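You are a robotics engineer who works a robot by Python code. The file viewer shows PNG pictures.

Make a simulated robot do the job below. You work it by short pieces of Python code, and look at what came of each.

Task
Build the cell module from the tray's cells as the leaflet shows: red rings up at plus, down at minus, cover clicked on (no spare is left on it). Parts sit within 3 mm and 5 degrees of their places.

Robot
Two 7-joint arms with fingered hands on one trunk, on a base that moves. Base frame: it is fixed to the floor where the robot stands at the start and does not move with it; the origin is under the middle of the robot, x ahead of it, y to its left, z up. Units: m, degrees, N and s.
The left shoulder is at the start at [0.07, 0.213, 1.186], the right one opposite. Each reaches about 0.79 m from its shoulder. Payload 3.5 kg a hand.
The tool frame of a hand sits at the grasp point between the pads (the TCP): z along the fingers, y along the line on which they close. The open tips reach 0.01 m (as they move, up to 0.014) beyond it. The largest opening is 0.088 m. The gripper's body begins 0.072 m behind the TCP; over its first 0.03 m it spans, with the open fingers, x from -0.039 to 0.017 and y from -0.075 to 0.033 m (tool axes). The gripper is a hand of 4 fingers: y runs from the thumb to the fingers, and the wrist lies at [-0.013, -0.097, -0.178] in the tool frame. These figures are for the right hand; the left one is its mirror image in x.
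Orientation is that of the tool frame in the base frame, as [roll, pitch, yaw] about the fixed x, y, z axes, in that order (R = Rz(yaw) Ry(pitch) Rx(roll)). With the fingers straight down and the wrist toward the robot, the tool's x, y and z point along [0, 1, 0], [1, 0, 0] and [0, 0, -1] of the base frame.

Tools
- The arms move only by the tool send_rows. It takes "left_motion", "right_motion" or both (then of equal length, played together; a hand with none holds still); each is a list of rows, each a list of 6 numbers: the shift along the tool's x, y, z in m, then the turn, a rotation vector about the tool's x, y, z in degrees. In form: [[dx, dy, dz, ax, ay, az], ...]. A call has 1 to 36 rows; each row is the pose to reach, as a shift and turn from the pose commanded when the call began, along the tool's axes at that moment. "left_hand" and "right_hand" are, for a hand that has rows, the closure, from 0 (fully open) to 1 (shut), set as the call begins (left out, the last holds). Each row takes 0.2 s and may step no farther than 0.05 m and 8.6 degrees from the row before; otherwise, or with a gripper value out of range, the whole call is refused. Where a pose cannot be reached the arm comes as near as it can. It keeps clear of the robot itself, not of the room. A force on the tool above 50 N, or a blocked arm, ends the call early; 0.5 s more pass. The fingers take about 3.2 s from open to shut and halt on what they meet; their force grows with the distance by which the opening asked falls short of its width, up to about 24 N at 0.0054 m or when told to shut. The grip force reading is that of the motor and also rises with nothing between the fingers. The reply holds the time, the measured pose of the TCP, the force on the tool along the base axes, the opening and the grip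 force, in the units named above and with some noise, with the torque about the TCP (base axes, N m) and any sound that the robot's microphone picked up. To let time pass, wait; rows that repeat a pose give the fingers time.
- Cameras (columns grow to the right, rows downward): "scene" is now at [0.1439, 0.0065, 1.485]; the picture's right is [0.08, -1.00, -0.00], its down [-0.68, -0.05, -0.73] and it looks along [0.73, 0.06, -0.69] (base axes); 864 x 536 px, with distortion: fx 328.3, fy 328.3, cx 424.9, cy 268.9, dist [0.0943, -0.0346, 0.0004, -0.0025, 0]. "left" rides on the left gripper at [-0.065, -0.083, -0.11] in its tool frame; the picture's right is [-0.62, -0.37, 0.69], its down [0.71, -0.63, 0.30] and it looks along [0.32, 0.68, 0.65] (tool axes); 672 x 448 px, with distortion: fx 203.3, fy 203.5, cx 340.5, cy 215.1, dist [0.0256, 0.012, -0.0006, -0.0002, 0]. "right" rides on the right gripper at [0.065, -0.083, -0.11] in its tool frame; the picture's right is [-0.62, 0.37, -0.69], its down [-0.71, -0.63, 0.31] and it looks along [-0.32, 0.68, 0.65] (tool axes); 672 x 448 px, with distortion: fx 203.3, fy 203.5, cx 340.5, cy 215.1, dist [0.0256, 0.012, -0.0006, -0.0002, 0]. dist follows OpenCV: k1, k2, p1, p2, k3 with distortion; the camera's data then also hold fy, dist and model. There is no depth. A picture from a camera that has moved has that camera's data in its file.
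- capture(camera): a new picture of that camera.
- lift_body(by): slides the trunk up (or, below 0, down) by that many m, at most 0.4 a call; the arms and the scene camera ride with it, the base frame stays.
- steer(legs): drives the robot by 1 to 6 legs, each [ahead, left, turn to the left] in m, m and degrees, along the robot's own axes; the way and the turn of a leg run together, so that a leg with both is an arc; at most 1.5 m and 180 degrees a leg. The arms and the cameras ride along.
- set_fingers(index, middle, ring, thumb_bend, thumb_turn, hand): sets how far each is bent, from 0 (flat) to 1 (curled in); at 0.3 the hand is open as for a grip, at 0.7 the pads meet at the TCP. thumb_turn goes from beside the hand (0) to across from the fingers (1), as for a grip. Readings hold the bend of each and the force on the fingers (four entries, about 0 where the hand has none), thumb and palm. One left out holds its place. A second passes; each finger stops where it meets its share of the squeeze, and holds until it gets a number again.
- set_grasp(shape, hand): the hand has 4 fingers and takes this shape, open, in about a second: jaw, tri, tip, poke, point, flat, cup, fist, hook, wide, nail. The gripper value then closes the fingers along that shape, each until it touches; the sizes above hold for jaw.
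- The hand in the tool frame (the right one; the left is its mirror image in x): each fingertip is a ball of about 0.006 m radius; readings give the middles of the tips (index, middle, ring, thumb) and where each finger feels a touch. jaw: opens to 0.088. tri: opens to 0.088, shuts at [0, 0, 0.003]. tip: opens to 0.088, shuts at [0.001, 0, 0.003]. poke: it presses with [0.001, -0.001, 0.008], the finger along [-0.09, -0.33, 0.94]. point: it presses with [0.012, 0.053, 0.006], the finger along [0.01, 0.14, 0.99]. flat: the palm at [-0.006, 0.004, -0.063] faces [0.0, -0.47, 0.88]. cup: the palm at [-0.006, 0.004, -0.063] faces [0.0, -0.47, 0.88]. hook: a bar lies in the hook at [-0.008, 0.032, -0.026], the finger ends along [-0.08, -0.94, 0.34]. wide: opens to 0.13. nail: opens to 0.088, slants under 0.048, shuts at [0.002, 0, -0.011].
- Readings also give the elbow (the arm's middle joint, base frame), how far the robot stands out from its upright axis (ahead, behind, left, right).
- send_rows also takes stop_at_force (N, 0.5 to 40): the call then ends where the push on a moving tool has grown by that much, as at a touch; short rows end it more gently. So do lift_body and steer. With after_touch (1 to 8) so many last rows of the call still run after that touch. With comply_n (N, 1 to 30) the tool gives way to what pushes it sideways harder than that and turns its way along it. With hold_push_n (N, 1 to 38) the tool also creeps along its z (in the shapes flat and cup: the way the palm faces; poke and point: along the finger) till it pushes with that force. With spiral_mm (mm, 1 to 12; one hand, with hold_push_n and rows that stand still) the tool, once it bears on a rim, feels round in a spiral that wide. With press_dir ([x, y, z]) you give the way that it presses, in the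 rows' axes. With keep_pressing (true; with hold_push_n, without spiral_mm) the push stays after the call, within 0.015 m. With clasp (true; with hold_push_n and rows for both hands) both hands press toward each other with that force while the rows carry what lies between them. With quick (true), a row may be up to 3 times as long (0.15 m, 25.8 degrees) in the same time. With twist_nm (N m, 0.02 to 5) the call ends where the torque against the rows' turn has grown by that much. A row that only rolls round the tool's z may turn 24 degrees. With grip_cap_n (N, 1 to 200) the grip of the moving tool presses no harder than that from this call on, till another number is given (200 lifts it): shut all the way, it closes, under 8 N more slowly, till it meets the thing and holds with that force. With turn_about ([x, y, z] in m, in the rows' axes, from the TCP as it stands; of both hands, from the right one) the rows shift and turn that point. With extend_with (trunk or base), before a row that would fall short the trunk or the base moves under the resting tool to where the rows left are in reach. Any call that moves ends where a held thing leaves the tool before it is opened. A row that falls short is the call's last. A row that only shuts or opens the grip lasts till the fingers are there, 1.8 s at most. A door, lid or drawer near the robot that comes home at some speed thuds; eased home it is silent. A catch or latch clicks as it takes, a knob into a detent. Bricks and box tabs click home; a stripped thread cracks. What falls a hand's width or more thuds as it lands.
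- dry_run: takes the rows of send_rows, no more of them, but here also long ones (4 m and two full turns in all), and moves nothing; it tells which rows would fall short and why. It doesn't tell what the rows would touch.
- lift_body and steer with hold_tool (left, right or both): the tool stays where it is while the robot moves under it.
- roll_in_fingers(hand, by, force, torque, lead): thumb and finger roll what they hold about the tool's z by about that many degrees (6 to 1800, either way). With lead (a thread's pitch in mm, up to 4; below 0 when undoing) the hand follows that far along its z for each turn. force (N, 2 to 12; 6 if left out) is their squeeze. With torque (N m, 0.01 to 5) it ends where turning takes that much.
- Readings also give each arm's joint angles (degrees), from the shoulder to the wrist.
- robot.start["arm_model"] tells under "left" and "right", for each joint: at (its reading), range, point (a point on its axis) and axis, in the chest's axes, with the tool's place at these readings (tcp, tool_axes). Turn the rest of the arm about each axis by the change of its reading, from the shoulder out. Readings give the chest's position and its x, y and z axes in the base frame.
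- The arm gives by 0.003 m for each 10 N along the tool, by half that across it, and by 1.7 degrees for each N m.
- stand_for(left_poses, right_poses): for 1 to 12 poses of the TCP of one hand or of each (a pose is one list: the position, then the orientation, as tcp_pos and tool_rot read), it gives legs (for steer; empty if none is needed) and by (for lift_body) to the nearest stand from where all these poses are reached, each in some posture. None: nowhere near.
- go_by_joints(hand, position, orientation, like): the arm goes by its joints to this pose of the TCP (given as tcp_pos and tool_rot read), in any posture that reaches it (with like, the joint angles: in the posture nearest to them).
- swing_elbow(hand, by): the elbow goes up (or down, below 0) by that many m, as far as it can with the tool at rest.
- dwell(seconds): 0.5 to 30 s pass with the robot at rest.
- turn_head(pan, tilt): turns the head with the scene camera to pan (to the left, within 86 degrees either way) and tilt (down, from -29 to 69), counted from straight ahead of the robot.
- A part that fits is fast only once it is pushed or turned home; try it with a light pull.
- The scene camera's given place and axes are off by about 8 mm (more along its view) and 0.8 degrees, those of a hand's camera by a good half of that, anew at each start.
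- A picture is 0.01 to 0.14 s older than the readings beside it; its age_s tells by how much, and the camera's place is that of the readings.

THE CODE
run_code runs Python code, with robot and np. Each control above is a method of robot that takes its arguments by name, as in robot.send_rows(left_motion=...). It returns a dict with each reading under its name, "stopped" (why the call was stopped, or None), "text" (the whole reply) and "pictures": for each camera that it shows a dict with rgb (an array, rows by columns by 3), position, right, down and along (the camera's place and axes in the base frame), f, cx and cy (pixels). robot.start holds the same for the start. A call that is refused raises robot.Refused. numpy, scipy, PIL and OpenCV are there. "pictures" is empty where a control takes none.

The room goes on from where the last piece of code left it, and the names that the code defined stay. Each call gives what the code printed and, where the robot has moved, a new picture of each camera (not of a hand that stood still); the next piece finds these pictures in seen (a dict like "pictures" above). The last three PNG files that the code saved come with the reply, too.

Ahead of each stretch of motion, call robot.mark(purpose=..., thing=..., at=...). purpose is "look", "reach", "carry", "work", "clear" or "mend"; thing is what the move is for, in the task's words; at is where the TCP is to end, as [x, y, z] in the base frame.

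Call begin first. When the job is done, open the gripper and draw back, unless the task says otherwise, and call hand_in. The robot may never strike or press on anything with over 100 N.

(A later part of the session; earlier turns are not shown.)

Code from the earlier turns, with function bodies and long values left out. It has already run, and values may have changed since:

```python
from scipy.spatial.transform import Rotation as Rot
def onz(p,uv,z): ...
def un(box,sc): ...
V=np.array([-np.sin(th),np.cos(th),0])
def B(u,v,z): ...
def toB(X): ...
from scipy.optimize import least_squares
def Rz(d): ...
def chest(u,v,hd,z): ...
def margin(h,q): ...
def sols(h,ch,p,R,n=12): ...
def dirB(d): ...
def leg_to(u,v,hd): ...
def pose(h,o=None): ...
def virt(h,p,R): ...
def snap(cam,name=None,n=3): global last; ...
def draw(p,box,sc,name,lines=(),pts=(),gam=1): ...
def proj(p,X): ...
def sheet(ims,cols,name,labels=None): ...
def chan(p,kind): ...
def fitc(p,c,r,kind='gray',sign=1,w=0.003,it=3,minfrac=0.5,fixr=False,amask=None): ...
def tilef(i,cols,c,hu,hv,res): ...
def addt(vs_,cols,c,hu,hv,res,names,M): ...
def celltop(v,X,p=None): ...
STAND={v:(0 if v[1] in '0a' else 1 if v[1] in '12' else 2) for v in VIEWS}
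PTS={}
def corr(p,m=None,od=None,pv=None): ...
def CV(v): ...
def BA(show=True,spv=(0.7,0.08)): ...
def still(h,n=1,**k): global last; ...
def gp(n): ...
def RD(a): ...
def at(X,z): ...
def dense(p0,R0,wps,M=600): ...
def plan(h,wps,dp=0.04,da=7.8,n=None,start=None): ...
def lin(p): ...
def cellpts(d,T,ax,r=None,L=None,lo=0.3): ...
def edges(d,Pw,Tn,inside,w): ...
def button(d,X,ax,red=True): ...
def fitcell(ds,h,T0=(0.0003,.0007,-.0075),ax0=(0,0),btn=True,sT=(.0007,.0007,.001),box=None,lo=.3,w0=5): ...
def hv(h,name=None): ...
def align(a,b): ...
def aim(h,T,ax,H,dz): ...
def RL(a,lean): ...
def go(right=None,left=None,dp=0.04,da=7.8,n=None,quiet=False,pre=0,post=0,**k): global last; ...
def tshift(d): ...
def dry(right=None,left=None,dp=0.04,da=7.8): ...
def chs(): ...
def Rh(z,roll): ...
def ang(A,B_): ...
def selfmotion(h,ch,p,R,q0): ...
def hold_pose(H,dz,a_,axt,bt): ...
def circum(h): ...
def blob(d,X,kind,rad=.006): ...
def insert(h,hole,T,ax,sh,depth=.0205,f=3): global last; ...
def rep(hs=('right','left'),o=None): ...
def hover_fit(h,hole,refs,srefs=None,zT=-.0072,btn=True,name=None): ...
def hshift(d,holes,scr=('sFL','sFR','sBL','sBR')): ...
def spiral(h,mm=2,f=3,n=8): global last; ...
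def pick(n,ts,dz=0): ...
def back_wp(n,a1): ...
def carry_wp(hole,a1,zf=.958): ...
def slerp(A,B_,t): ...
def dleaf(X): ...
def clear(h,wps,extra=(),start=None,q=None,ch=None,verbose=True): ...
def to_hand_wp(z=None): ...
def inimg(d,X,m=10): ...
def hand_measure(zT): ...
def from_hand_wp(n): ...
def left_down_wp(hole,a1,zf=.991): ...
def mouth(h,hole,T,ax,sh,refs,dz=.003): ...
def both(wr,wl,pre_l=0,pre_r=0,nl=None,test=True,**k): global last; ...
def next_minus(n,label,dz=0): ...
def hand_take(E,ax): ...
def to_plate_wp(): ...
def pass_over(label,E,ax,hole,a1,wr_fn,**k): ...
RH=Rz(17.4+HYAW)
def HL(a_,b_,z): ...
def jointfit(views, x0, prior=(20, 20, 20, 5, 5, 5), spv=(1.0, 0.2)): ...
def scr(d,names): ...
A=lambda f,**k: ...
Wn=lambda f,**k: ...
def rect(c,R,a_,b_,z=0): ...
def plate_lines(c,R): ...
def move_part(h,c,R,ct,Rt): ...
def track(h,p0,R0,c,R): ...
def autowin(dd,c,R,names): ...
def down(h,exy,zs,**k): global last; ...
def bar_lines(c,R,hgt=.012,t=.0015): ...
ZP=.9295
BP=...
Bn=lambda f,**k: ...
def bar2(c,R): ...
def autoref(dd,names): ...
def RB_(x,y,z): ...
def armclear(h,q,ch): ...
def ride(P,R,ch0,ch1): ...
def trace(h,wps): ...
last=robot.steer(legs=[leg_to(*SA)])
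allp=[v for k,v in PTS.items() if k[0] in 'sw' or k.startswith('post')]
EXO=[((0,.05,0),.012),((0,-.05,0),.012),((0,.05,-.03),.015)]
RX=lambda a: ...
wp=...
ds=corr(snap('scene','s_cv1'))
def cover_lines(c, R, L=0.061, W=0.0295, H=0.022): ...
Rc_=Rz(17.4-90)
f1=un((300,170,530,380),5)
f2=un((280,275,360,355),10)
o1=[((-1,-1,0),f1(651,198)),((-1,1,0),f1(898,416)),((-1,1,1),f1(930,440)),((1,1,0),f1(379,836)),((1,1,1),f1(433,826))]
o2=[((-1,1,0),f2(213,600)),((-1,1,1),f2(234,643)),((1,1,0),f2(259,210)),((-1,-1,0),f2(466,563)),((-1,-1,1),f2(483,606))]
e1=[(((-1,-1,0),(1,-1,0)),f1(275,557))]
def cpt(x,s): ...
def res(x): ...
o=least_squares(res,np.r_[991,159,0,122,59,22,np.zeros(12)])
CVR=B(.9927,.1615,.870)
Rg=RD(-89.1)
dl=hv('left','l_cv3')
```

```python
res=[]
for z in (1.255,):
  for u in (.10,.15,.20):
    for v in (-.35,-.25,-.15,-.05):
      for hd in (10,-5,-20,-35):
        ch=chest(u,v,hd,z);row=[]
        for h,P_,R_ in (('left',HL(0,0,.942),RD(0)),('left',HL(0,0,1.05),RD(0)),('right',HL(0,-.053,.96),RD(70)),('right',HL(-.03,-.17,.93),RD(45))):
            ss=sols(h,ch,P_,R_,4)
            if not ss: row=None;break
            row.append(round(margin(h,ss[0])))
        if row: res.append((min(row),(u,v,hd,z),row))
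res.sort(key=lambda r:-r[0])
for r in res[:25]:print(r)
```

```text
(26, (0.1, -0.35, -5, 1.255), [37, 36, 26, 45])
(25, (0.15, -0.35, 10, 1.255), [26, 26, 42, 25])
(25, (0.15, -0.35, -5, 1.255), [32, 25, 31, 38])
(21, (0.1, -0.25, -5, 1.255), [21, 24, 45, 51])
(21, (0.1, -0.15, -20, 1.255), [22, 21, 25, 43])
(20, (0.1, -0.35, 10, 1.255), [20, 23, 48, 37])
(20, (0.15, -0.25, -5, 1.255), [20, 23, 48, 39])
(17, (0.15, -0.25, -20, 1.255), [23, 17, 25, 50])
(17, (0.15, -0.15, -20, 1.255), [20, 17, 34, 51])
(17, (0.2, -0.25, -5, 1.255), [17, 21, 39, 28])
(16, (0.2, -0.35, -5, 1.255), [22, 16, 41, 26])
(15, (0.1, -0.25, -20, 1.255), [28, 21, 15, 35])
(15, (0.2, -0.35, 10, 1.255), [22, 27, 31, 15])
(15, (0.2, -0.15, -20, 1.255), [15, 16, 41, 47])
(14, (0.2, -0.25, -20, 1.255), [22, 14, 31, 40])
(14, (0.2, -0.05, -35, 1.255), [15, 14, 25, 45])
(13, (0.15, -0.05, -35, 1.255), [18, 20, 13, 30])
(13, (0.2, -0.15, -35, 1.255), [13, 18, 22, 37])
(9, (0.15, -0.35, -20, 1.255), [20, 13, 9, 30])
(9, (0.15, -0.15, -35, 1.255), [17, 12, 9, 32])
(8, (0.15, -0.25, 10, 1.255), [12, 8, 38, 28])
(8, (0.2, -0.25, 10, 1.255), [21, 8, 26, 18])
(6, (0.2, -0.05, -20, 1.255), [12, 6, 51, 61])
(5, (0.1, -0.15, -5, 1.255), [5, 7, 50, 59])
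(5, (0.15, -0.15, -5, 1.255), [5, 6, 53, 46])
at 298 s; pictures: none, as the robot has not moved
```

```python
dv=virt('right',B(.4579,-.5457,1.2598),RD(-45));dv['cam']='right'
print('trolley',[np.round(toB(onz(dv,np.array(q,float),z)),2) for q,z in (((408,386),0),((372,446),0),((485,403),.8),((485,403),.5))])
print(STAND if 'STAND' in globals() and len(str(STAND))<600 else '')
SB=(.12,-.32,-5);chB=chest(*SB,chs()[0][2])
Pl,Rl=ride(HL(-.005,0,1.03),RD(.55),chB,chs());print(toB(Pl),toB(Rl[:,1]))
Pr,Rr=ride(*pose('right'),chs(),chB);print(toB(Pr),toB(Rr[:,1]))
print(leg_to(*SB))
# hand track during the drive
lg=leg_to(*SB);c0,R0c=chs()
for t in np.linspace(0,1,7):
    tt=np.radians(lg[2]*t)+1e-9;M=np.array([[np.sin(tt),-(1-np.cos(tt))],[1-np.cos(tt),np.sin(tt)]])/tt
    dd=M@np.array(lg[:2])*t;ch=(c0+R0c@np.r_[dd,0],R0c@Rz(lg[2]*t));P_,R_=ride(Pl,Rl,chs(),ch)
    print(np.round(toB(ch[0]),3),np.round(toB(P_),3),round(dleaf(P_),3))
EXC=[((sx*.061,sy*.029-.003,z_),.003) for sx in(1,-1,0) for sy in (1,-1) for z_ in (-.007,.013)]
wp=[(at(CVR,.90)+.005*V,Rg,.02),(B(.96,.21,.98),RD(-70)),(B(.85,.25,1.02),RD(-40)),(Pl,Rl)]
dry(left=wp);clear('left',wp,extra=EXC+EXO);trace('left',wp)
```

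```text
trolley [array([-0.72, -2.43,  0.  ]), array([-0.8 , -1.81,  0.  ]), array([-0.44, -2.  ,  0.8 ]), array([-0.9 , -2.81,  0.5 ])]
{'s1': 1, 's0': 0, 'r1': 1, 'r0': 0, 'l1': 1, 'l0': 0, 'r2': 1, 's2': 1, 's3': 2, 'r3': 2, 'l3': 2, 'r4': 2, 's4': 2, 'sa': 0, 'r5': 2, 'r6': 2, 's6': 2, 'r7': 2, 'r8': 2, 'l10': 2, 'l15': 2, 'r10': 2, 'r11': 2, 'r12': 2, 'r13': 2, 'r15': 2, 's14': 2, 's15': 2, 's9': 2}
[ 0.7809 -0.2106  1.0286] [ 0.8716 -0.4903 -0.0027]
[ 0.5408 -0.5846  1.2608] [0.9964 0.0855 0.0045]
[-0.055113407368305105, -0.39108617675201524, 30.099999999999998]
[0.304 0.02  1.255] [ 0.781 -0.211  1.029] 0.041
[ 0.262 -0.03   1.255] [ 0.757 -0.218  1.029] 0.062
[ 0.224 -0.083  1.255] [ 0.733 -0.228  1.029] 0.083
[ 0.19  -0.14   1.255] [ 0.71  -0.239  1.029] 0.102
[ 0.162 -0.2    1.255] [ 0.689 -0.253  1.029] 0.121
[ 0.139 -0.261  1.255] [ 0.669 -0.268  1.029] 0.138
[ 0.122 -0.325  1.255] [ 0.65  -0.285  1.029] 0.155
[22] ['every row is in reach']
  clear of leaflet left (np.float64(-0.013), 'hand19', 12) q [106.  21.  73. 104.  74.  25.  -2.]
0 [0.994 0.163 0.873] [  81.   58.   47.   41.   10.  -58. -119.] 0.0001 arm 0.169 tcp 0.092 cam 0.189 elb [0.76 0.26 1.21]
1 [0.993 0.165 0.892] [  88.   60.   43.   45.   13.  -58. -120.] 0.0 arm 0.175 tcp 0.099 cam 0.185 elb [0.76 0.27 1.23]
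2 [0.989 0.174 0.923] [  99.   65.   38.   53.   19.  -54. -122.] 0.0001 arm 0.192 tcp 0.118 cam 0.179 elb [0.75 0.29 1.25]
3 [0.977 0.191 0.954] [ 115.   73.   33.   64.   30.  -46. -123.] 0.0003 arm 0.195 tcp 0.145 cam 0.175 elb [0.72 0.32 1.28]
4 [0.964 0.207 0.976] [ 130.   81.   31.   72.   42.  -36. -124.] 0.0 arm 0.196 tcp 0.169 cam 0.175 elb [0.7  0.36 1.27]
5 [0.943 0.22  0.991] [ 146.   93.   34.   80.   60.  -21. -126.] 0.0 arm 0.198 tcp 0.175 cam 0.176 elb [0.67 0.39 1.24]
6 [0.917 0.231 1.002] [ 153.  107.   45.   88.   76.   -5. -124.] 0.0 arm 0.202 tcp 0.167 cam 0.181 elb [0.64 0.4  1.19]
7 [0.888 0.242 1.011] [ 137.  113.   62.  101.   76.   -1. -113.] 0.0 arm 0.21 tcp 0.162 cam 0.19 elb [0.6  0.42 1.18]
8 [0.855 0.25  1.019] [ 128.  119.   73.  113.   76.    3. -102.] 0.0 arm 0.223 tcp 0.161 cam 0.202 elb [0.56 0.43 1.18]
9 [0.827 0.226 1.023] [125. 121.  76. 125.  76.   7. -89.] 0.0002 arm 0.21 tcp 0.135 cam 0.195 elb [0.55 0.43 1.17]
10 [0.815 0.188 1.025] [125. 118.  73. 132.  76.  12. -77.] 0.0 arm 0.185 tcp 0.098 cam 0.18 elb [0.57 0.43 1.18]
11 [0.806 0.15  1.026] [130. 111.  66. 136.  76.  17. -66.] 0.0053 arm 0.16 tcp 0.062 cam 0.171 elb [0.6  0.42 1.19]
12 [0.8   0.111 1.027] [143. 103.  50. 136.  76.  20. -55.] 0.016 arm 0.133 tcp 0.031 cam 0.17 elb [0.64 0.4  1.21]
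13 [0.795 0.072 1.027] [162.  87.  21. 136.  65.  21. -44.] 0.0216 arm 0.118 tcp 0.028 cam 0.174 elb [0.68 0.38 1.27]
14 [0.791 0.032 1.028] [ 92.  77.  93. 136.  76.  26. -30.] 0.0183 arm 0.123 tcp 0.032 cam 0.178 elb [0.72 0.33 1.26]
15 [ 0.788 -0.007  1.028] [106.  65.  77. 136.  76.  29. -17.] 0.0099 arm 0.135 tcp 0.035 cam 0.18 elb [0.75 0.28 1.29]
16 [ 0.785 -0.047  1.028] [111.  54.  70. 135.  75.  30.  -6.] 0.0001 arm 0.147 tcp 0.037 cam 0.183 elb [0.76 0.23 1.32]
17 [ 0.783 -0.086  1.028] [110.  45.  70. 129.  76.  29.  -2.] 0.0 arm 0.148 tcp 0.039 cam 0.184 elb [0.77 0.19 1.32]
18 [ 0.782 -0.126  1.028] [109.  36.  71. 122.  76.  28.   0.] 0.0 arm 0.15 tcp 0.04 cam 0.185 elb [0.77 0.14 1.33]
19 [ 0.781 -0.165  1.029] [108.  29.  72. 115.  75.  27.  -0.] 0.0 arm 0.15 tcp 0.041 cam 0.186 elb [0.76 0.11 1.33]
20 [ 0.781 -0.195  1.029] [107.  24.  73. 108.  75.  26.  -1.] 0.0 arm 0.151 tcp 0.041 cam 0.186 elb [0.76 0.08 1.33]
21 [ 0.781 -0.211  1.029] [106.  21.  73. 104.  74.  25.  -2.] 0.0 arm 0.151 tcp 0.041 cam 0.186 elb [0.75 0.06 1.33]
at 298 s; pictures: scene
```

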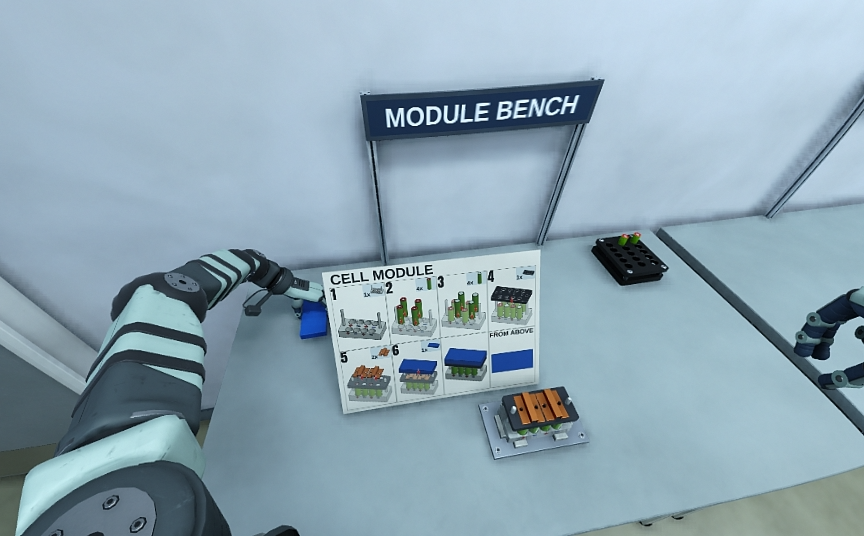

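```python
wp=[(at(CVR,.90)+.003*V,Rg,.02),(B(.98,.165,1.09),RD(-72)@RX(-4)),(B(.93,.07,1.19),RD(-52)@RX(-8)),(B(.875,-.09,1.195),RD(-42)@RX(-8))]
dry(left=wp);clear('left',wp,extra=EXC+EXO);trace('left',wp)
for t in np.linspace(0,1,7):
    tt=np.radians(lg[2]*t)+1e-9;M=np.array([[np.sin(tt),-(1-np.cos(tt))],[1-np.cos(tt),np.sin(tt)]])/tt
    dd=M@np.array(lg[:2])*t;ch=(c0+R0c@np.r_[dd,0],R0c@Rz(lg[2]*t));P_,R_=ride(*wp[-1],chs(),ch)
    print(np.round(toB(ch[0]),3),np.round(toB(P_),3),round(min(dleaf(P_+R_@np.array(x)) for x,_ in EXC+EXO),3))
```

```text
[17] ['every row is in reach']
  clear of leaflet left (np.float64(0.038), 'hand8', 9) q [147.  49.  48. 113.  52.   2. -36.]
0 [0.994 0.163 0.872] [  81.   58.   47.   41.   10.  -58. -119.] 0.0001 arm 0.169 tcp 0.092 cam 0.189 elb [0.76 0.26 1.21]
1 [0.993 0.164 0.891] [  87.   60.   43.   45.   13.  -58. -120.] 0.0 arm 0.174 tcp 0.097 cam 0.184 elb [0.76 0.27 1.23]
2 [0.992 0.165 0.92 ] [  97.   63.   39.   51.   17.  -56. -121.] 0.0 arm 0.183 tcp 0.111 cam 0.176 elb [0.75 0.28 1.25]
3 [0.99  0.165 0.957] [ 108.   66.   35.   57.   25.  -54. -122.] 0.0001 arm 0.186 tcp 0.136 cam 0.165 elb [0.74 0.29 1.27]
4 [0.988 0.165 0.995] [ 120.   68.   32.   63.   32.  -51. -123.] 0.0 arm 0.182 tcp 0.166 cam 0.155 elb [0.73 0.31 1.29]
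5 [0.986 0.165 1.033] [ 130.   71.   30.   67.   40.  -47. -122.] 0.0 arm 0.185 tcp 0.153 cam 0.152 elb [0.72 0.32 1.31]
6 [0.982 0.165 1.07 ] [ 141.   73.   29.   70.   49.  -43. -121.] 0.0 arm 0.194 tcp 0.135 cam 0.156 elb [0.71 0.34 1.31]
7 [0.977 0.162 1.107] [ 150.   76.   30.   74.   56.  -37. -118.] 0.0 arm 0.206 tcp 0.121 cam 0.164 elb [0.7  0.35 1.32]
8 [0.966 0.145 1.139] [ 157.   79.   33.   82.   62.  -29. -110.] 0.0001 arm 0.208 tcp 0.105 cam 0.166 elb [0.69 0.36 1.31]
9 [0.953 0.121 1.165] [161.  80.  37.  90.  64. -21. -99.] 0.0001 arm 0.208 tcp 0.094 cam 0.17 elb [0.68 0.37 1.31]
10 [0.94  0.092 1.184] [162.  79.  39.  97.  63. -16. -87.] 0.0001 arm 0.207 tcp 0.091 cam 0.178 elb [0.68 0.37 1.32]
11 [0.925 0.058 1.191] [160.  76.  41. 105.  61. -10. -75.] 0.0001 arm 0.202 tcp 0.088 cam 0.184 elb [0.68 0.36 1.33]
12 [0.911 0.023 1.193] [158.  71.  42. 110.  58.  -6. -64.] 0.0001 arm 0.201 tcp 0.083 cam 0.192 elb [0.69 0.34 1.35]
13 [ 0.899 -0.013  1.194] [154.  64.  44. 113.  55.  -2. -53.] 0.0001 arm 0.204 tcp 0.081 cam 0.199 elb [0.7  0.32 1.38]
14 [ 0.887 -0.049  1.195] [151.  57.  45. 114.  53.   0. -44.] 0.0 arm 0.207 tcp 0.079 cam 0.206 elb [0.7  0.29 1.4 ]
15 [ 0.879 -0.076  1.195] [148.  52.  47. 113.  53.   2. -38.] 0.0 arm 0.209 tcp 0.079 cam 0.211 elb [0.71 0.27 1.41]
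16 [ 0.875 -0.09   1.195] [147.  49.  48. 113.  52.   2. -36.] 0.0 arm 0.21 tcp 0.079 cam 0.213 elb [0.71 0.25 1.42]
[0.304 0.02  1.255] [ 0.875 -0.09   1.195] 0.063
[ 0.262 -0.03   1.255] [ 0.84  -0.09   1.195] 0.067
[ 0.224 -0.083  1.255] [ 0.805 -0.093  1.195] 0.072
[ 0.19  -0.14   1.255] [ 0.77  -0.099  1.195] 0.09
[ 0.162 -0.2    1.255] [ 0.736 -0.107  1.195] 0.118
[ 0.139 -0.261  1.255] [ 0.703 -0.119  1.195] 0.149
[ 0.122 -0.325  1.255] [ 0.671 -0.134  1.196] 0.181
at 298 s; pictures: scene
```

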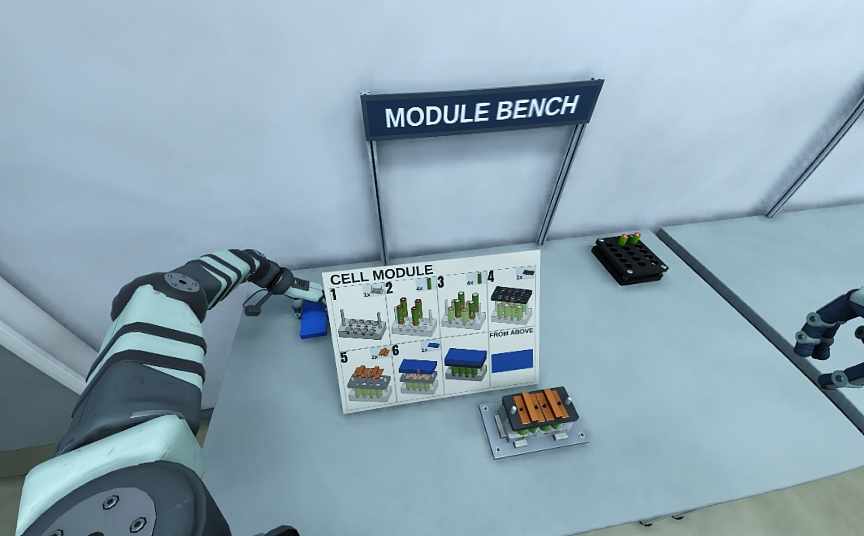

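```python
robot.mark(purpose='carry',thing='cover',at=[float(x) for x in HL(0,0,.945)])
wp=[(at(CVR,.90)+.003*V,Rg,.02),(B(.988,.168,1.10),RD(-72)@RX(-4)),(B(.935,.07,1.195),RD(-52)@RX(-8)),(B(.875,-.09,1.195),RD(-42)@RX(-8))]
assert dry(left=wp) and clear('left',wp,extra=EXC+EXO)>.04
go(left=wp)
assert not last['stopped'] and np.linalg.norm(pose('left')[0]-wp[-1][0])<.01
last=robot.steer(legs=[leg_to(*SB)]);print(last['stopped']);rep();print(last['robot x, y, heading'],toB(chs()[0]))
```

```text
[17] ['every row is in reach']
  clear of leaflet left (np.float64(0.043), 'hand6', 0) q [147.  49.  48. 113.  52.   2. -36.]
t 302.4  {'left_touch': [[-0.0086, 0.0271, 0.0035], [0.0072, 0.0274, 0.0028], None, [0.0, -0.033, 0.0027]]} chestz 1.256
  left [ 0.8753 -0.0913  1.1948] y [ 0.732 -0.668  0.134] z [ 0.099 -0.09  -0.991] F [-0.4 -0.5 -1.1] open 0.0546 ff [11.1, 9.5, 0.0, 0.0, 20.6, 0.0] q [143, 51, 55, 113, 57, 3, -37]
None
t 305.4  {'left_touch': [[-0.0078, 0.0276, 0.0043], [0.0072, 0.0264, 0.003], None, [0.0, -0.0327, 0.0031]]} chestz 1.2554
  right [ 0.5416 -0.5893  1.2586] y [0.996 0.084 0.002] z [ 0.002  0.    -1.   ] F [ 0.8  0.1 -0.4] open 0.0168 ff [0.1, 0.1, 0.1, 0.0, 0.0, 0.0] q [164, 50, 51, 119, 65, -18, -32]
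  left [ 0.6722 -0.1363  1.1953] y [ 0.967 -0.216  0.136] z [ 0.133 -0.028 -0.991] F [-0.1 -0.5 -0.3] open 0.0546 ff [11.2, 9.4, 0.0, 0.0, 20.7, 0.0] q [143, 51, 55, 112, 57, 3, -37]
[0.2071, -0.2677, 12.5] [ 0.1221 -0.3229  1.2554]
at 305 s; pictures: scene, right, left
```

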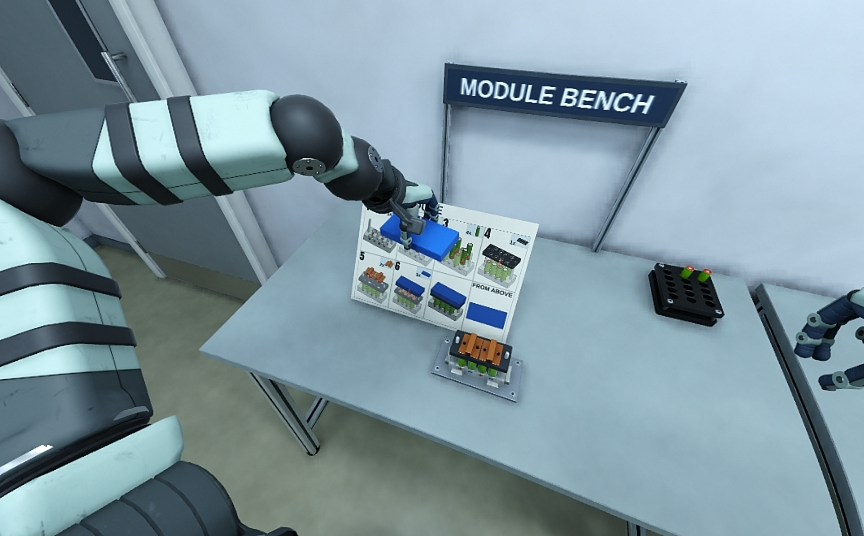

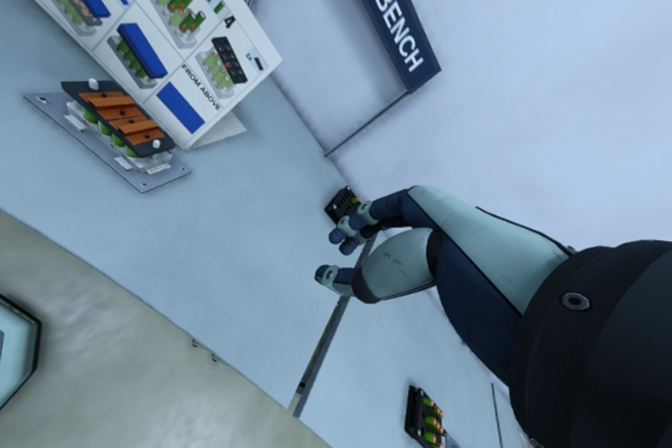

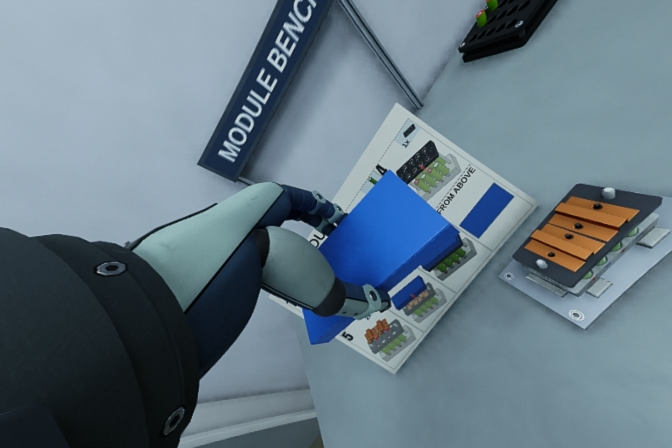

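```python
wl=[(HL(-.01,.01,1.04),RD(.55)),(HL(.003,0,.982),RD(.55),.025)]
wr=[(B(.645,-.50,1.02),RD(50)),(B(.66,-.465,.895),RD(62),.03)]
print(dry(left=wl),dry(right=wr));clear('left',wl,extra=EXC+EXO);clear('right',wr);trace('left',wl)
dv=virt('right',*wr[-1][:2]);dv['cam']='right';print(np.round(proj(dv,np.array([PTS[k] for k in ('sFL','sFR','sBR','postL','postR')]+[HL(-.03,.06,.99),HL(-.03,-.06,.99)]))))
ds=corr(snap('scene','s_cv4'));dl=hv('left','l_cv4');dr=hv('right','r_cv4')
draw(ds,(420,310,540,410),8,'s.png',pts=allp);draw(dl,(480,170,672,340),5,'l.png',pts=allp)
```

```text
[10] ['every row is in reach']
[13] ['every row is in reach']
True True
  clear of leaflet left (np.float64(0.07), 'hand17', 9) q [112.  14.  52. 104.  55.  23.   2.]
  clear of leaflet right (np.float64(0.111), 'hand1', 12) q [ 96.  25.  44.  79.  10. -17. -91.]
0 [ 0.668 -0.15   1.185] [141.  48.  55. 114.  57.   5. -33.] 0.0 arm 0.346 tcp 0.217 cam 0.359 elb [0.37 0.07 1.41]
1 [ 0.66  -0.177  1.162] [138.  42.  56. 115.  58.   8. -23.] 0.0 arm 0.34 tcp 0.213 cam 0.351 elb [0.39 0.05 1.42]
2 [ 0.654 -0.203  1.139] [135.  36.  56. 116.  59.  10. -14.] 0.0 arm 0.332 tcp 0.206 cam 0.342 elb [0.41 0.02 1.42]
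3 [ 0.649 -0.228  1.113] [131.  30.  57. 115.  61.  12.  -7.] 0.0 arm 0.322 tcp 0.198 cam 0.33 elb [ 0.43 -0.01  1.42]
4 [ 0.646 -0.25   1.086] [127.  24.  57. 113.  61.  13.  -0.] 0.0 arm 0.31 tcp 0.187 cam 0.316 elb [ 0.45 -0.04  1.41]
5 [ 0.644 -0.268  1.055] [123.  19.  56. 111.  61.  16.   4.] 0.0 arm 0.295 tcp 0.173 cam 0.299 elb [ 0.46 -0.06  1.4 ]
6 [ 0.644 -0.276  1.028] [119.  17.  55. 109.  60.  19.   5.] 0.0 arm 0.281 tcp 0.159 cam 0.285 elb [ 0.47 -0.08  1.38]
7 [ 0.649 -0.28   1.006] [116.  15.  53. 107.  58.  21.   4.] 0.0 arm 0.267 tcp 0.144 cam 0.271 elb [ 0.48 -0.08  1.37]
8 [ 0.654 -0.282  0.99 ] [113.  15.  52. 105.  56.  22.   3.] 0.0 arm 0.254 tcp 0.132 cam 0.259 elb [ 0.49 -0.09  1.36]
9 [ 0.657 -0.282  0.982] [112.  14.  52. 104.  55.  23.   2.] 0.0001 arm 0.248 tcp 0.125 cam 0.252 elb [ 0.49 -0.09  1.35]
[[300.  47.]
 [280. 146.]
 [339. 181.]
 [372.  24.]
 [376.  90.]
 [394. -75.]
 [409.   1.]]
at 305 s; pictures: scene, s.png, l.png
```

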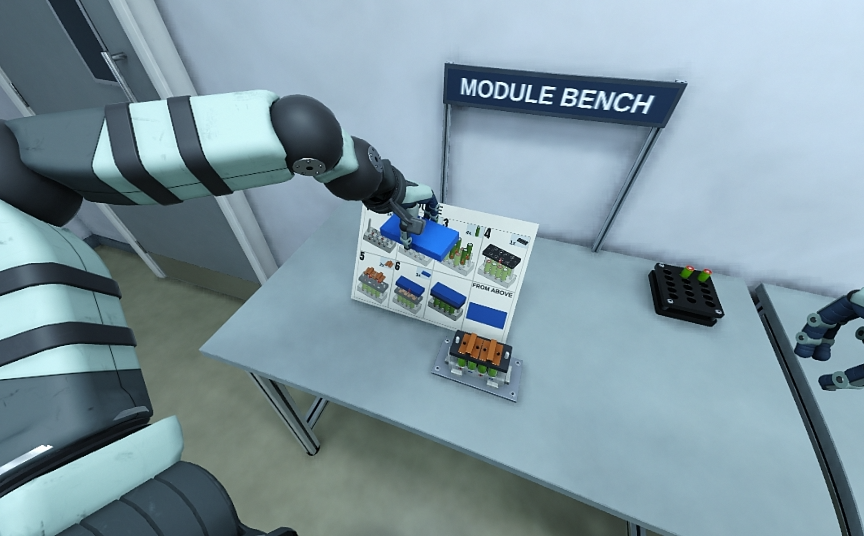

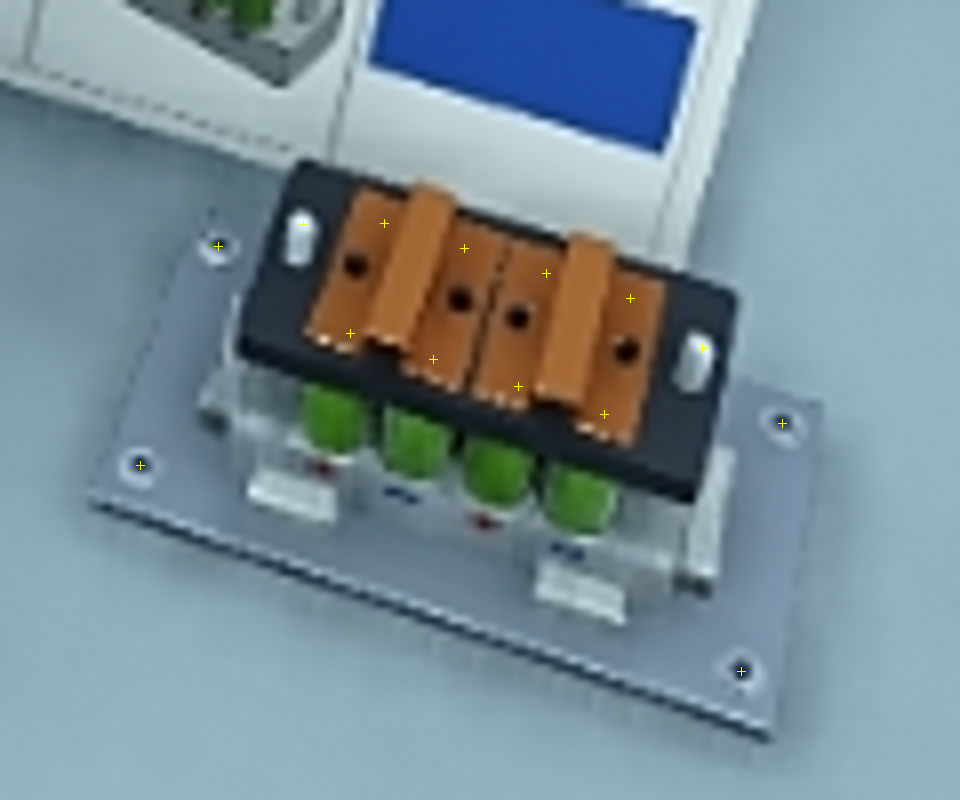

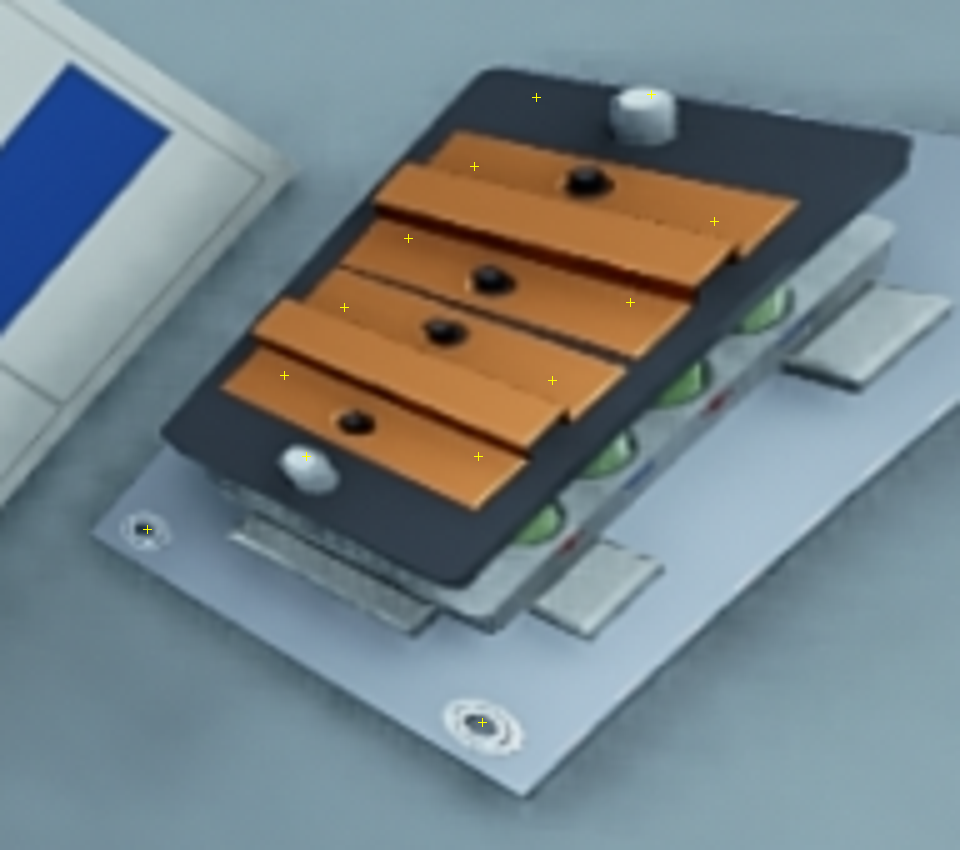

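```python
wr=[(B(.65,-.50,1.02),RD(45)@RX(-14)),(B(.675,-.455,.90),RD(52)@RX(-20),.03)]
dv=virt('right',*wr[-1][:2]);dv['cam']='right';uv=proj(dv,np.array([PTS[k] for k in ('sFL','sFR','sBR','postL','postR')]+[HL(-.03,.06,.99),HL(-.03,-.06,.99)]));print(np.round(uv),toB(dv['position']))
assert clear('right',wr)>.04
trace('right',wr)
both(wr,wl,nl=13)
ds=corr(snap('scene','s_cv5'));dl=hv('left','l_cv5');dr=hv('right','r_cv5')
p,R=pose('left');cc=p+R@np.array([-.001,-.003,-.007])
CL=lambda c,R:cover_lines(c,R,L=.061,W=.029,H=.02)
draw(ds,(420,290,540,410),8,'s.png',pts=allp[:6],lines=CL(cc,RH));draw(dl,(280,140,560,380),4,'l.png',pts=allp[:6],lines=CL(cc,RH));draw(dr,(180,0,420,260),4.5,'r.png',pts=allp[:6],lines=CL(cc,RH))
```

```text
[[215.  59.]
 [221. 163.]
 [293. 195.]
 [295.  42.]
 [320.  99.]
 [303. -42.]
 [346.  15.]] [ 0.5526 -0.5061  0.975 ]
  clear of leaflet right (np.float64(0.109), 'hand1', 12) q [ 88.  35.  47.  83. -11.  -7. -91.]
0 [ 0.551 -0.583  1.243] [160.  51.  51. 120.  61. -15. -35.] 0.0 arm 0.543 tcp 0.428 cam 0.522 elb [ 0.24 -0.76  1.44]
1 [ 0.569 -0.571  1.21 ] [154.  53.  50. 121.  54. -10. -41.] 0.0 arm 0.513 tcp 0.395 cam 0.499 elb [ 0.25 -0.77  1.42]
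2 [ 0.586 -0.559  1.178] [148.  54.  48. 120.  46.  -6. -48.] 0.0 arm 0.484 tcp 0.363 cam 0.475 elb [ 0.27 -0.78  1.41]
3 [ 0.602 -0.547  1.145] [140.  54.  47. 118.  38.  -3. -57.] 0.0 arm 0.455 tcp 0.331 cam 0.451 elb [ 0.29 -0.78  1.39]
4 [ 0.617 -0.534  1.111] [133.  53.  47. 115.  29.  -2. -65.] 0.0 arm 0.426 tcp 0.301 cam 0.426 elb [ 0.31 -0.78  1.37]
5 [ 0.631 -0.522  1.077] [125.  51.  46. 112.  21.  -2. -72.] 0.0 arm 0.398 tcp 0.271 cam 0.4 elb [ 0.33 -0.77  1.36]
6 [ 0.643 -0.509  1.043] [117.  48.  46. 107.  14.  -2. -78.] 0.0 arm 0.37 tcp 0.242 cam 0.374 elb [ 0.35 -0.76  1.33]
7 [ 0.652 -0.497  1.011] [111.  46.  46. 103.   7.  -2. -82.] 0.0 arm 0.346 tcp 0.217 cam 0.351 elb [ 0.37 -0.76  1.31]
8 [ 0.659 -0.487  0.984] [105.  43.  46.  99.   2.  -3. -85.] 0.0 arm 0.327 tcp 0.197 cam 0.332 elb [ 0.38 -0.75  1.3 ]
9 [ 0.666 -0.477  0.958] [ 99.  41.  46.  94.  -2.  -5. -88.] 0.0 arm 0.308 tcp 0.178 cam 0.313 elb [ 0.39 -0.74  1.27]
10 [ 0.671 -0.467  0.931] [ 94.  38.  47.  89.  -7.  -6. -90.] 0.0 arm 0.29 tcp 0.159 cam 0.294 elb [ 0.4  -0.73  1.25]
11 [ 0.674 -0.459  0.911] [ 90.  36.  47.  85. -10.  -7. -91.] 0.0 arm 0.277 tcp 0.146 cam 0.28 elb [ 0.41 -0.72  1.24]
12 [ 0.675 -0.455  0.9  ] [ 88.  35.  47.  83. -11.  -7. -91.] 0.0003 arm 0.271 tcp 0.139 cam 0.273 elb [ 0.41 -0.71  1.23]
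t 308.5  {'left_touch': [[-0.0073, 0.0274, 0.0034], [0.0068, 0.0272, 0.0035], None, [-0.0003, -0.0329, 0.0034]]} chestz 1.2554
  right [ 0.6719 -0.4526  0.9001] y [0.577 0.742 0.34 ] z [ 0.21   0.268 -0.94 ] F [-0.3  0.3 -0.2] open 0.0168 ff [0.0, 0.1, 0.0, 0.0, 0.0, 0.1] q [88, 35, 46, 85, -11, -6, -92]
  left [ 0.6575 -0.2804  0.982 ] y [1.    0.009 0.   ] z [ 0.  0. -1.] F [-1.  -0.3 -0.5] open 0.0544 ff [10.5, 8.9, 0.0, 0.0, 19.4, 0.1] q [113, 14, 51, 105, 55, 23, 3]
at 308 s; pictures: scene, right, left, s.png, l.png, r.png
```

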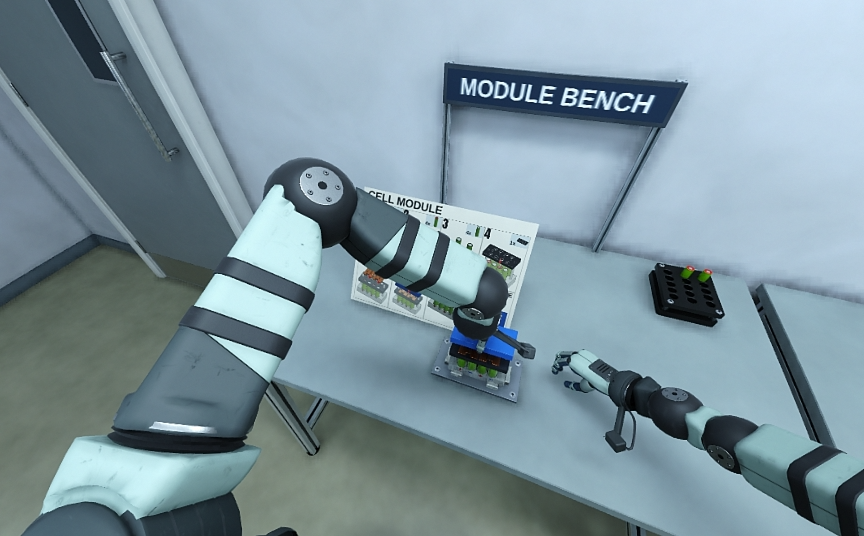

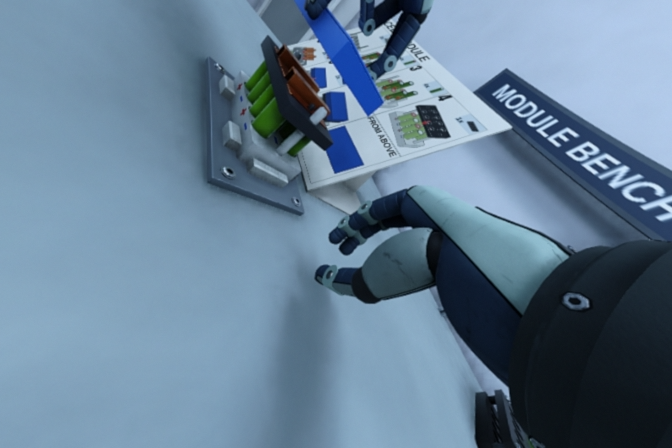

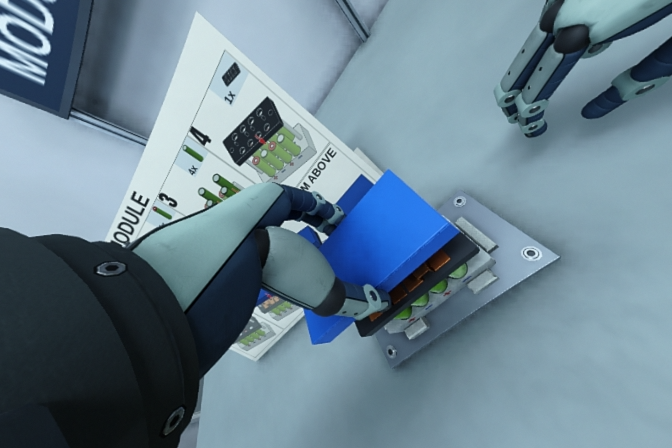

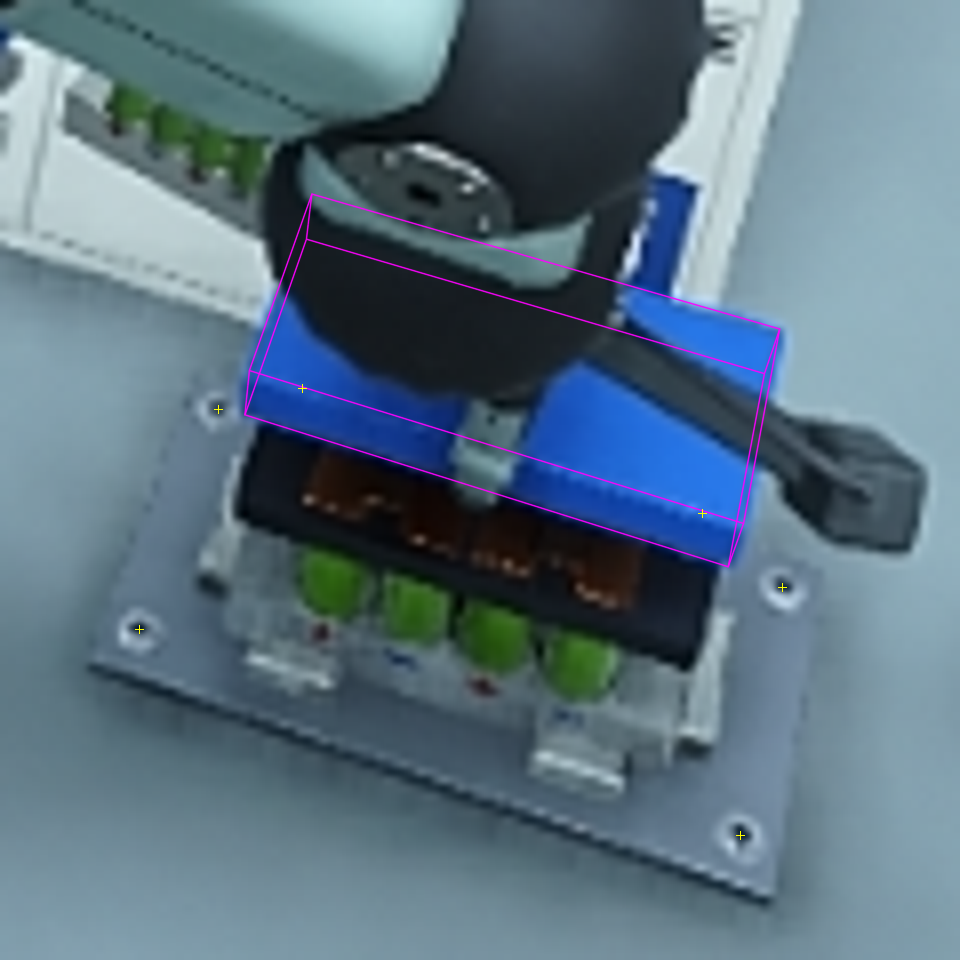

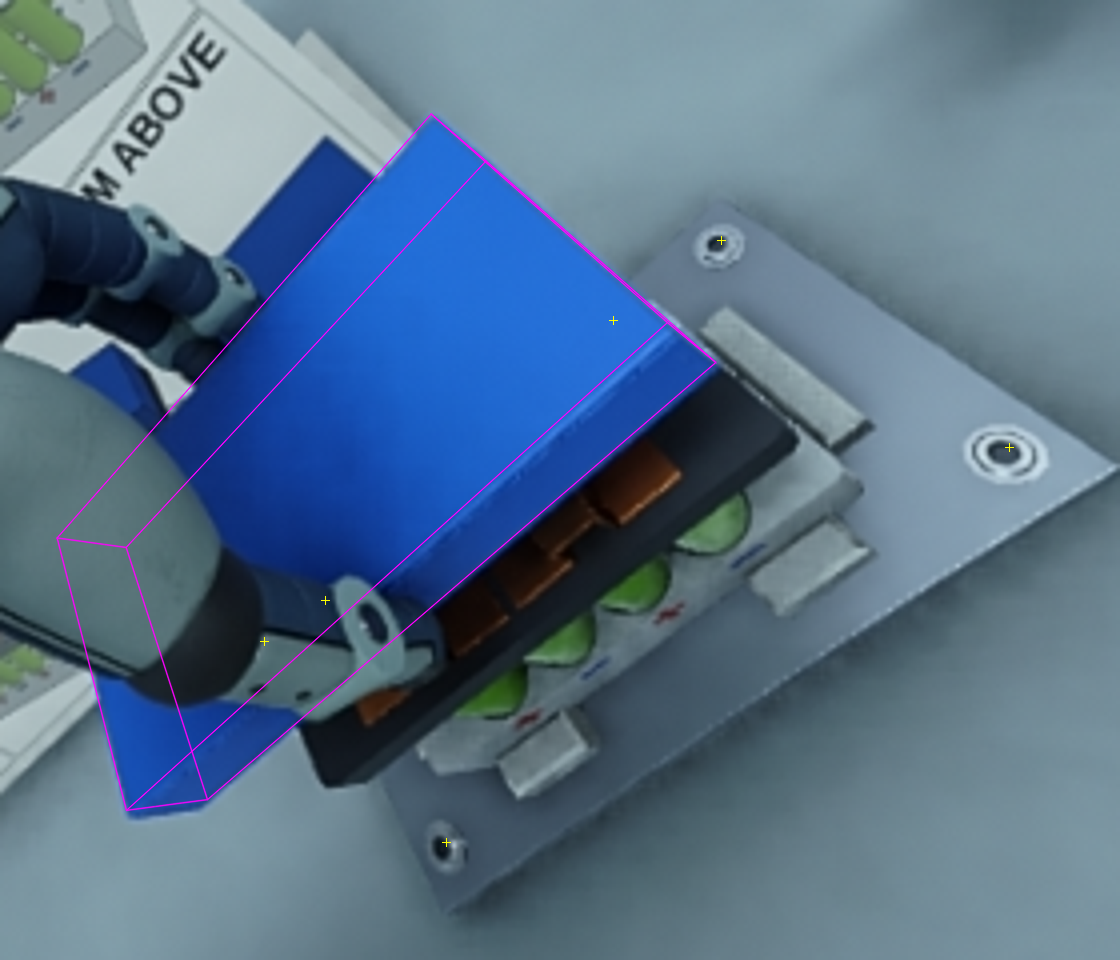

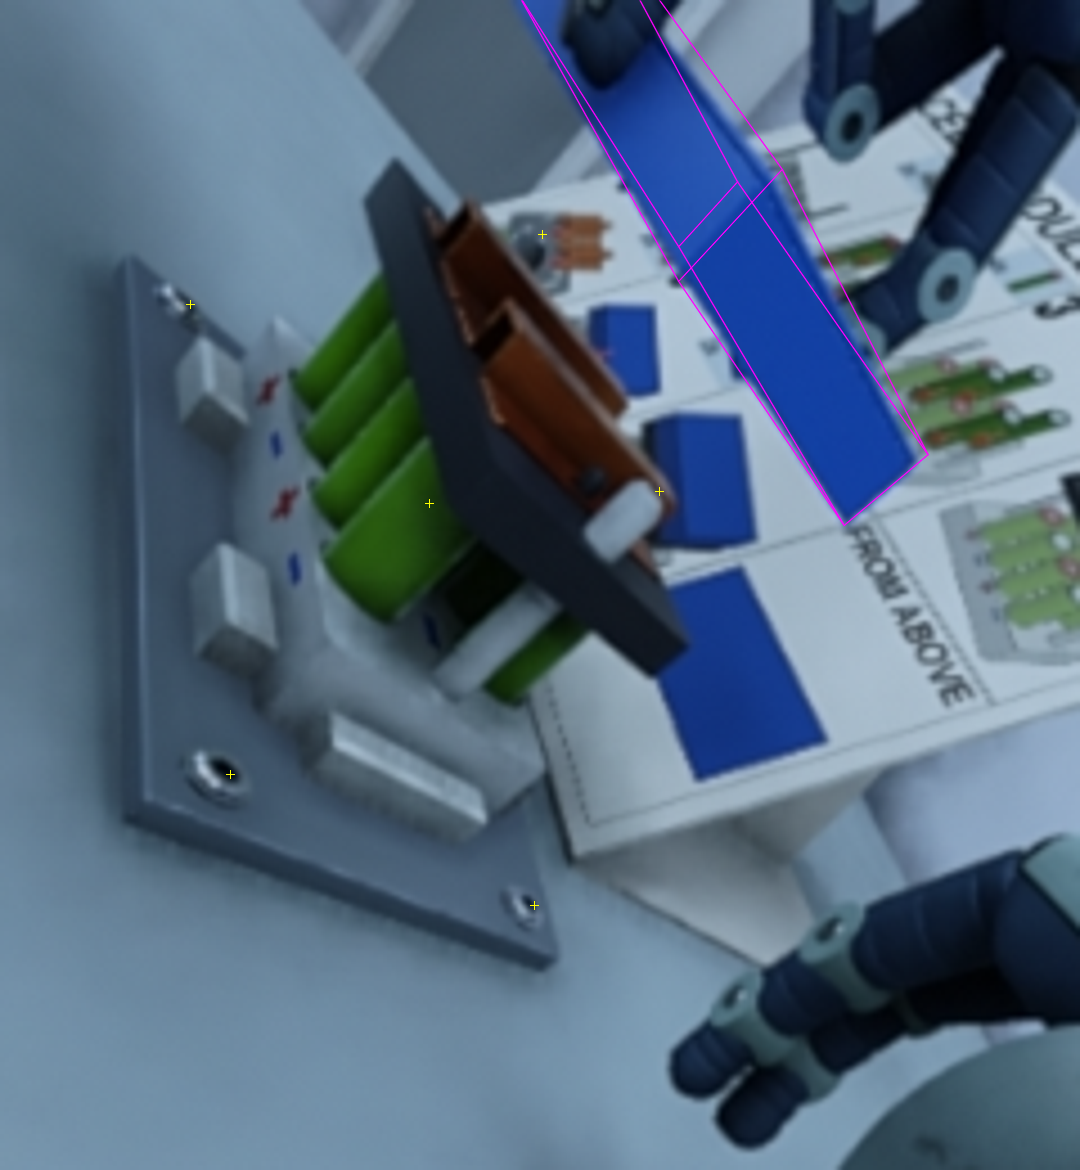

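```python
fs=un((420,290,540,410),8);fl=un((280,140,560,380),4);fr=un((180,0,420,260),4.5)
CL_,CW_,CH_=.0615,.029,.020
def Cn(f,**k):
    return [(np.array([{'F':-1,'K':1}[n[0]]*CW_,{'R':-1,'L':1}[n[1]]*CL_,{'t':0,'b':-CH_}[n[2]]]),np.array(f(*q))) for n,q in k.items()]
for k,w in BP.items():
    PTS['1'+k]=HL(.0002,-.0213,ZP+.0016)+RH@Rz(.3)@np.array(w);PTS['2'+k]=HL(.0004,.0231,ZP+.0016)+RH@Rz(-1.6)@np.array(w)
PTS['postL']=HL(.0005,.0537,.944);PTS['postR']=HL(.0005,-.0527,.944)
allp=[PTS[k] for k in ('sFL','sFR','sBR','sBL','postL','postR','1FR','2FL','1rFR','2rFR','1rKR','2rKR')]
RREF=A(fr,sFR=(222,773),sBR=(528,905),sFL=(177,301),**{'1rFR':(517,310),'2rFR':(474,208),'2rKR':(628,408)})
views=[(dl,A(fl,sFR=(1005,453),sBR=(718,245),sFL=(444,847),**{'1FR':(683,472),'2FL':(366,725)}),Cn(fl,KRt=(433,118),FRt=(674,328),FRb=(720,367),FLt=(130,819),FLb=(207,807))),
(dr,RREF,Cn(fr,KRt=(922,456),KRb=(843,524),FRb=(667,257),FRt=(762,181))),
(ds,scr(ds,['sFL','sFR','sBR']),Cn(fs,KRt=(783,333),FRt=(746,524),FRb=(729,569),FLb=(241,412),FLt=(243,367)))]
cc,Rcv,cams=jointfit(views,[0,0,989,0,0,0])
CL=lambda c,R:cover_lines(c,R,L=CL_,W=CW_,H=CH_)
PL=[rect(HL(.0005,.0008,ZP),RH,.029,.061,0),rect(HL(.0005,.0008,ZP),RH,.029,.061,-.012)]
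draw(cams[0],(280,140,560,380),4,'l.png',pts=allp,lines=CL(cc,Rcv)+PL,gam=.7);draw(cams[1],(180,0,420,260),4.5,'r.png',pts=allp,lines=CL(cc,Rcv)+PL,gam=.7)
```

```text
part [  0.76   0.55 988.22   0.33  -0.98   0.19] sd [0.23 0.24 0.31 0.27 0.38 0.16]
  cam [-0.13 -1.16  0.27  0.04  0.2   0.01] refs [ 0.  -0.1  0.1  0.   0.   0.1 -0.1  0.1  0.6  0.1] pts [ 0.  -0.1  0.1  0.1 -0.3 -0.2 -0.5  0.1  0.2 -0.3]
  cam [ 0.19  0.31  1.33 -0.02  0.19  0.38] refs [-0.6  0.1  0.2 -0.1  0.1 -0.1  1.1  2.8  0.3  0.2  0.  -2.4] pts [-0.2 -0.7 -1.2  0.3 -0.5  6.6  1.1 -2. ]
  cam [ 0.48  0.32  0.35 -0.03 -0.03 -0.05] refs [-0.1 -0.1 -0.2  0.1 -0.3 -0. ] pts [-0.1 -0.5 -0.   0.2  0.1 -0.2  0.3  0.2  0.6  0.5]
at 308 s; pictures: l.png, r.png
```

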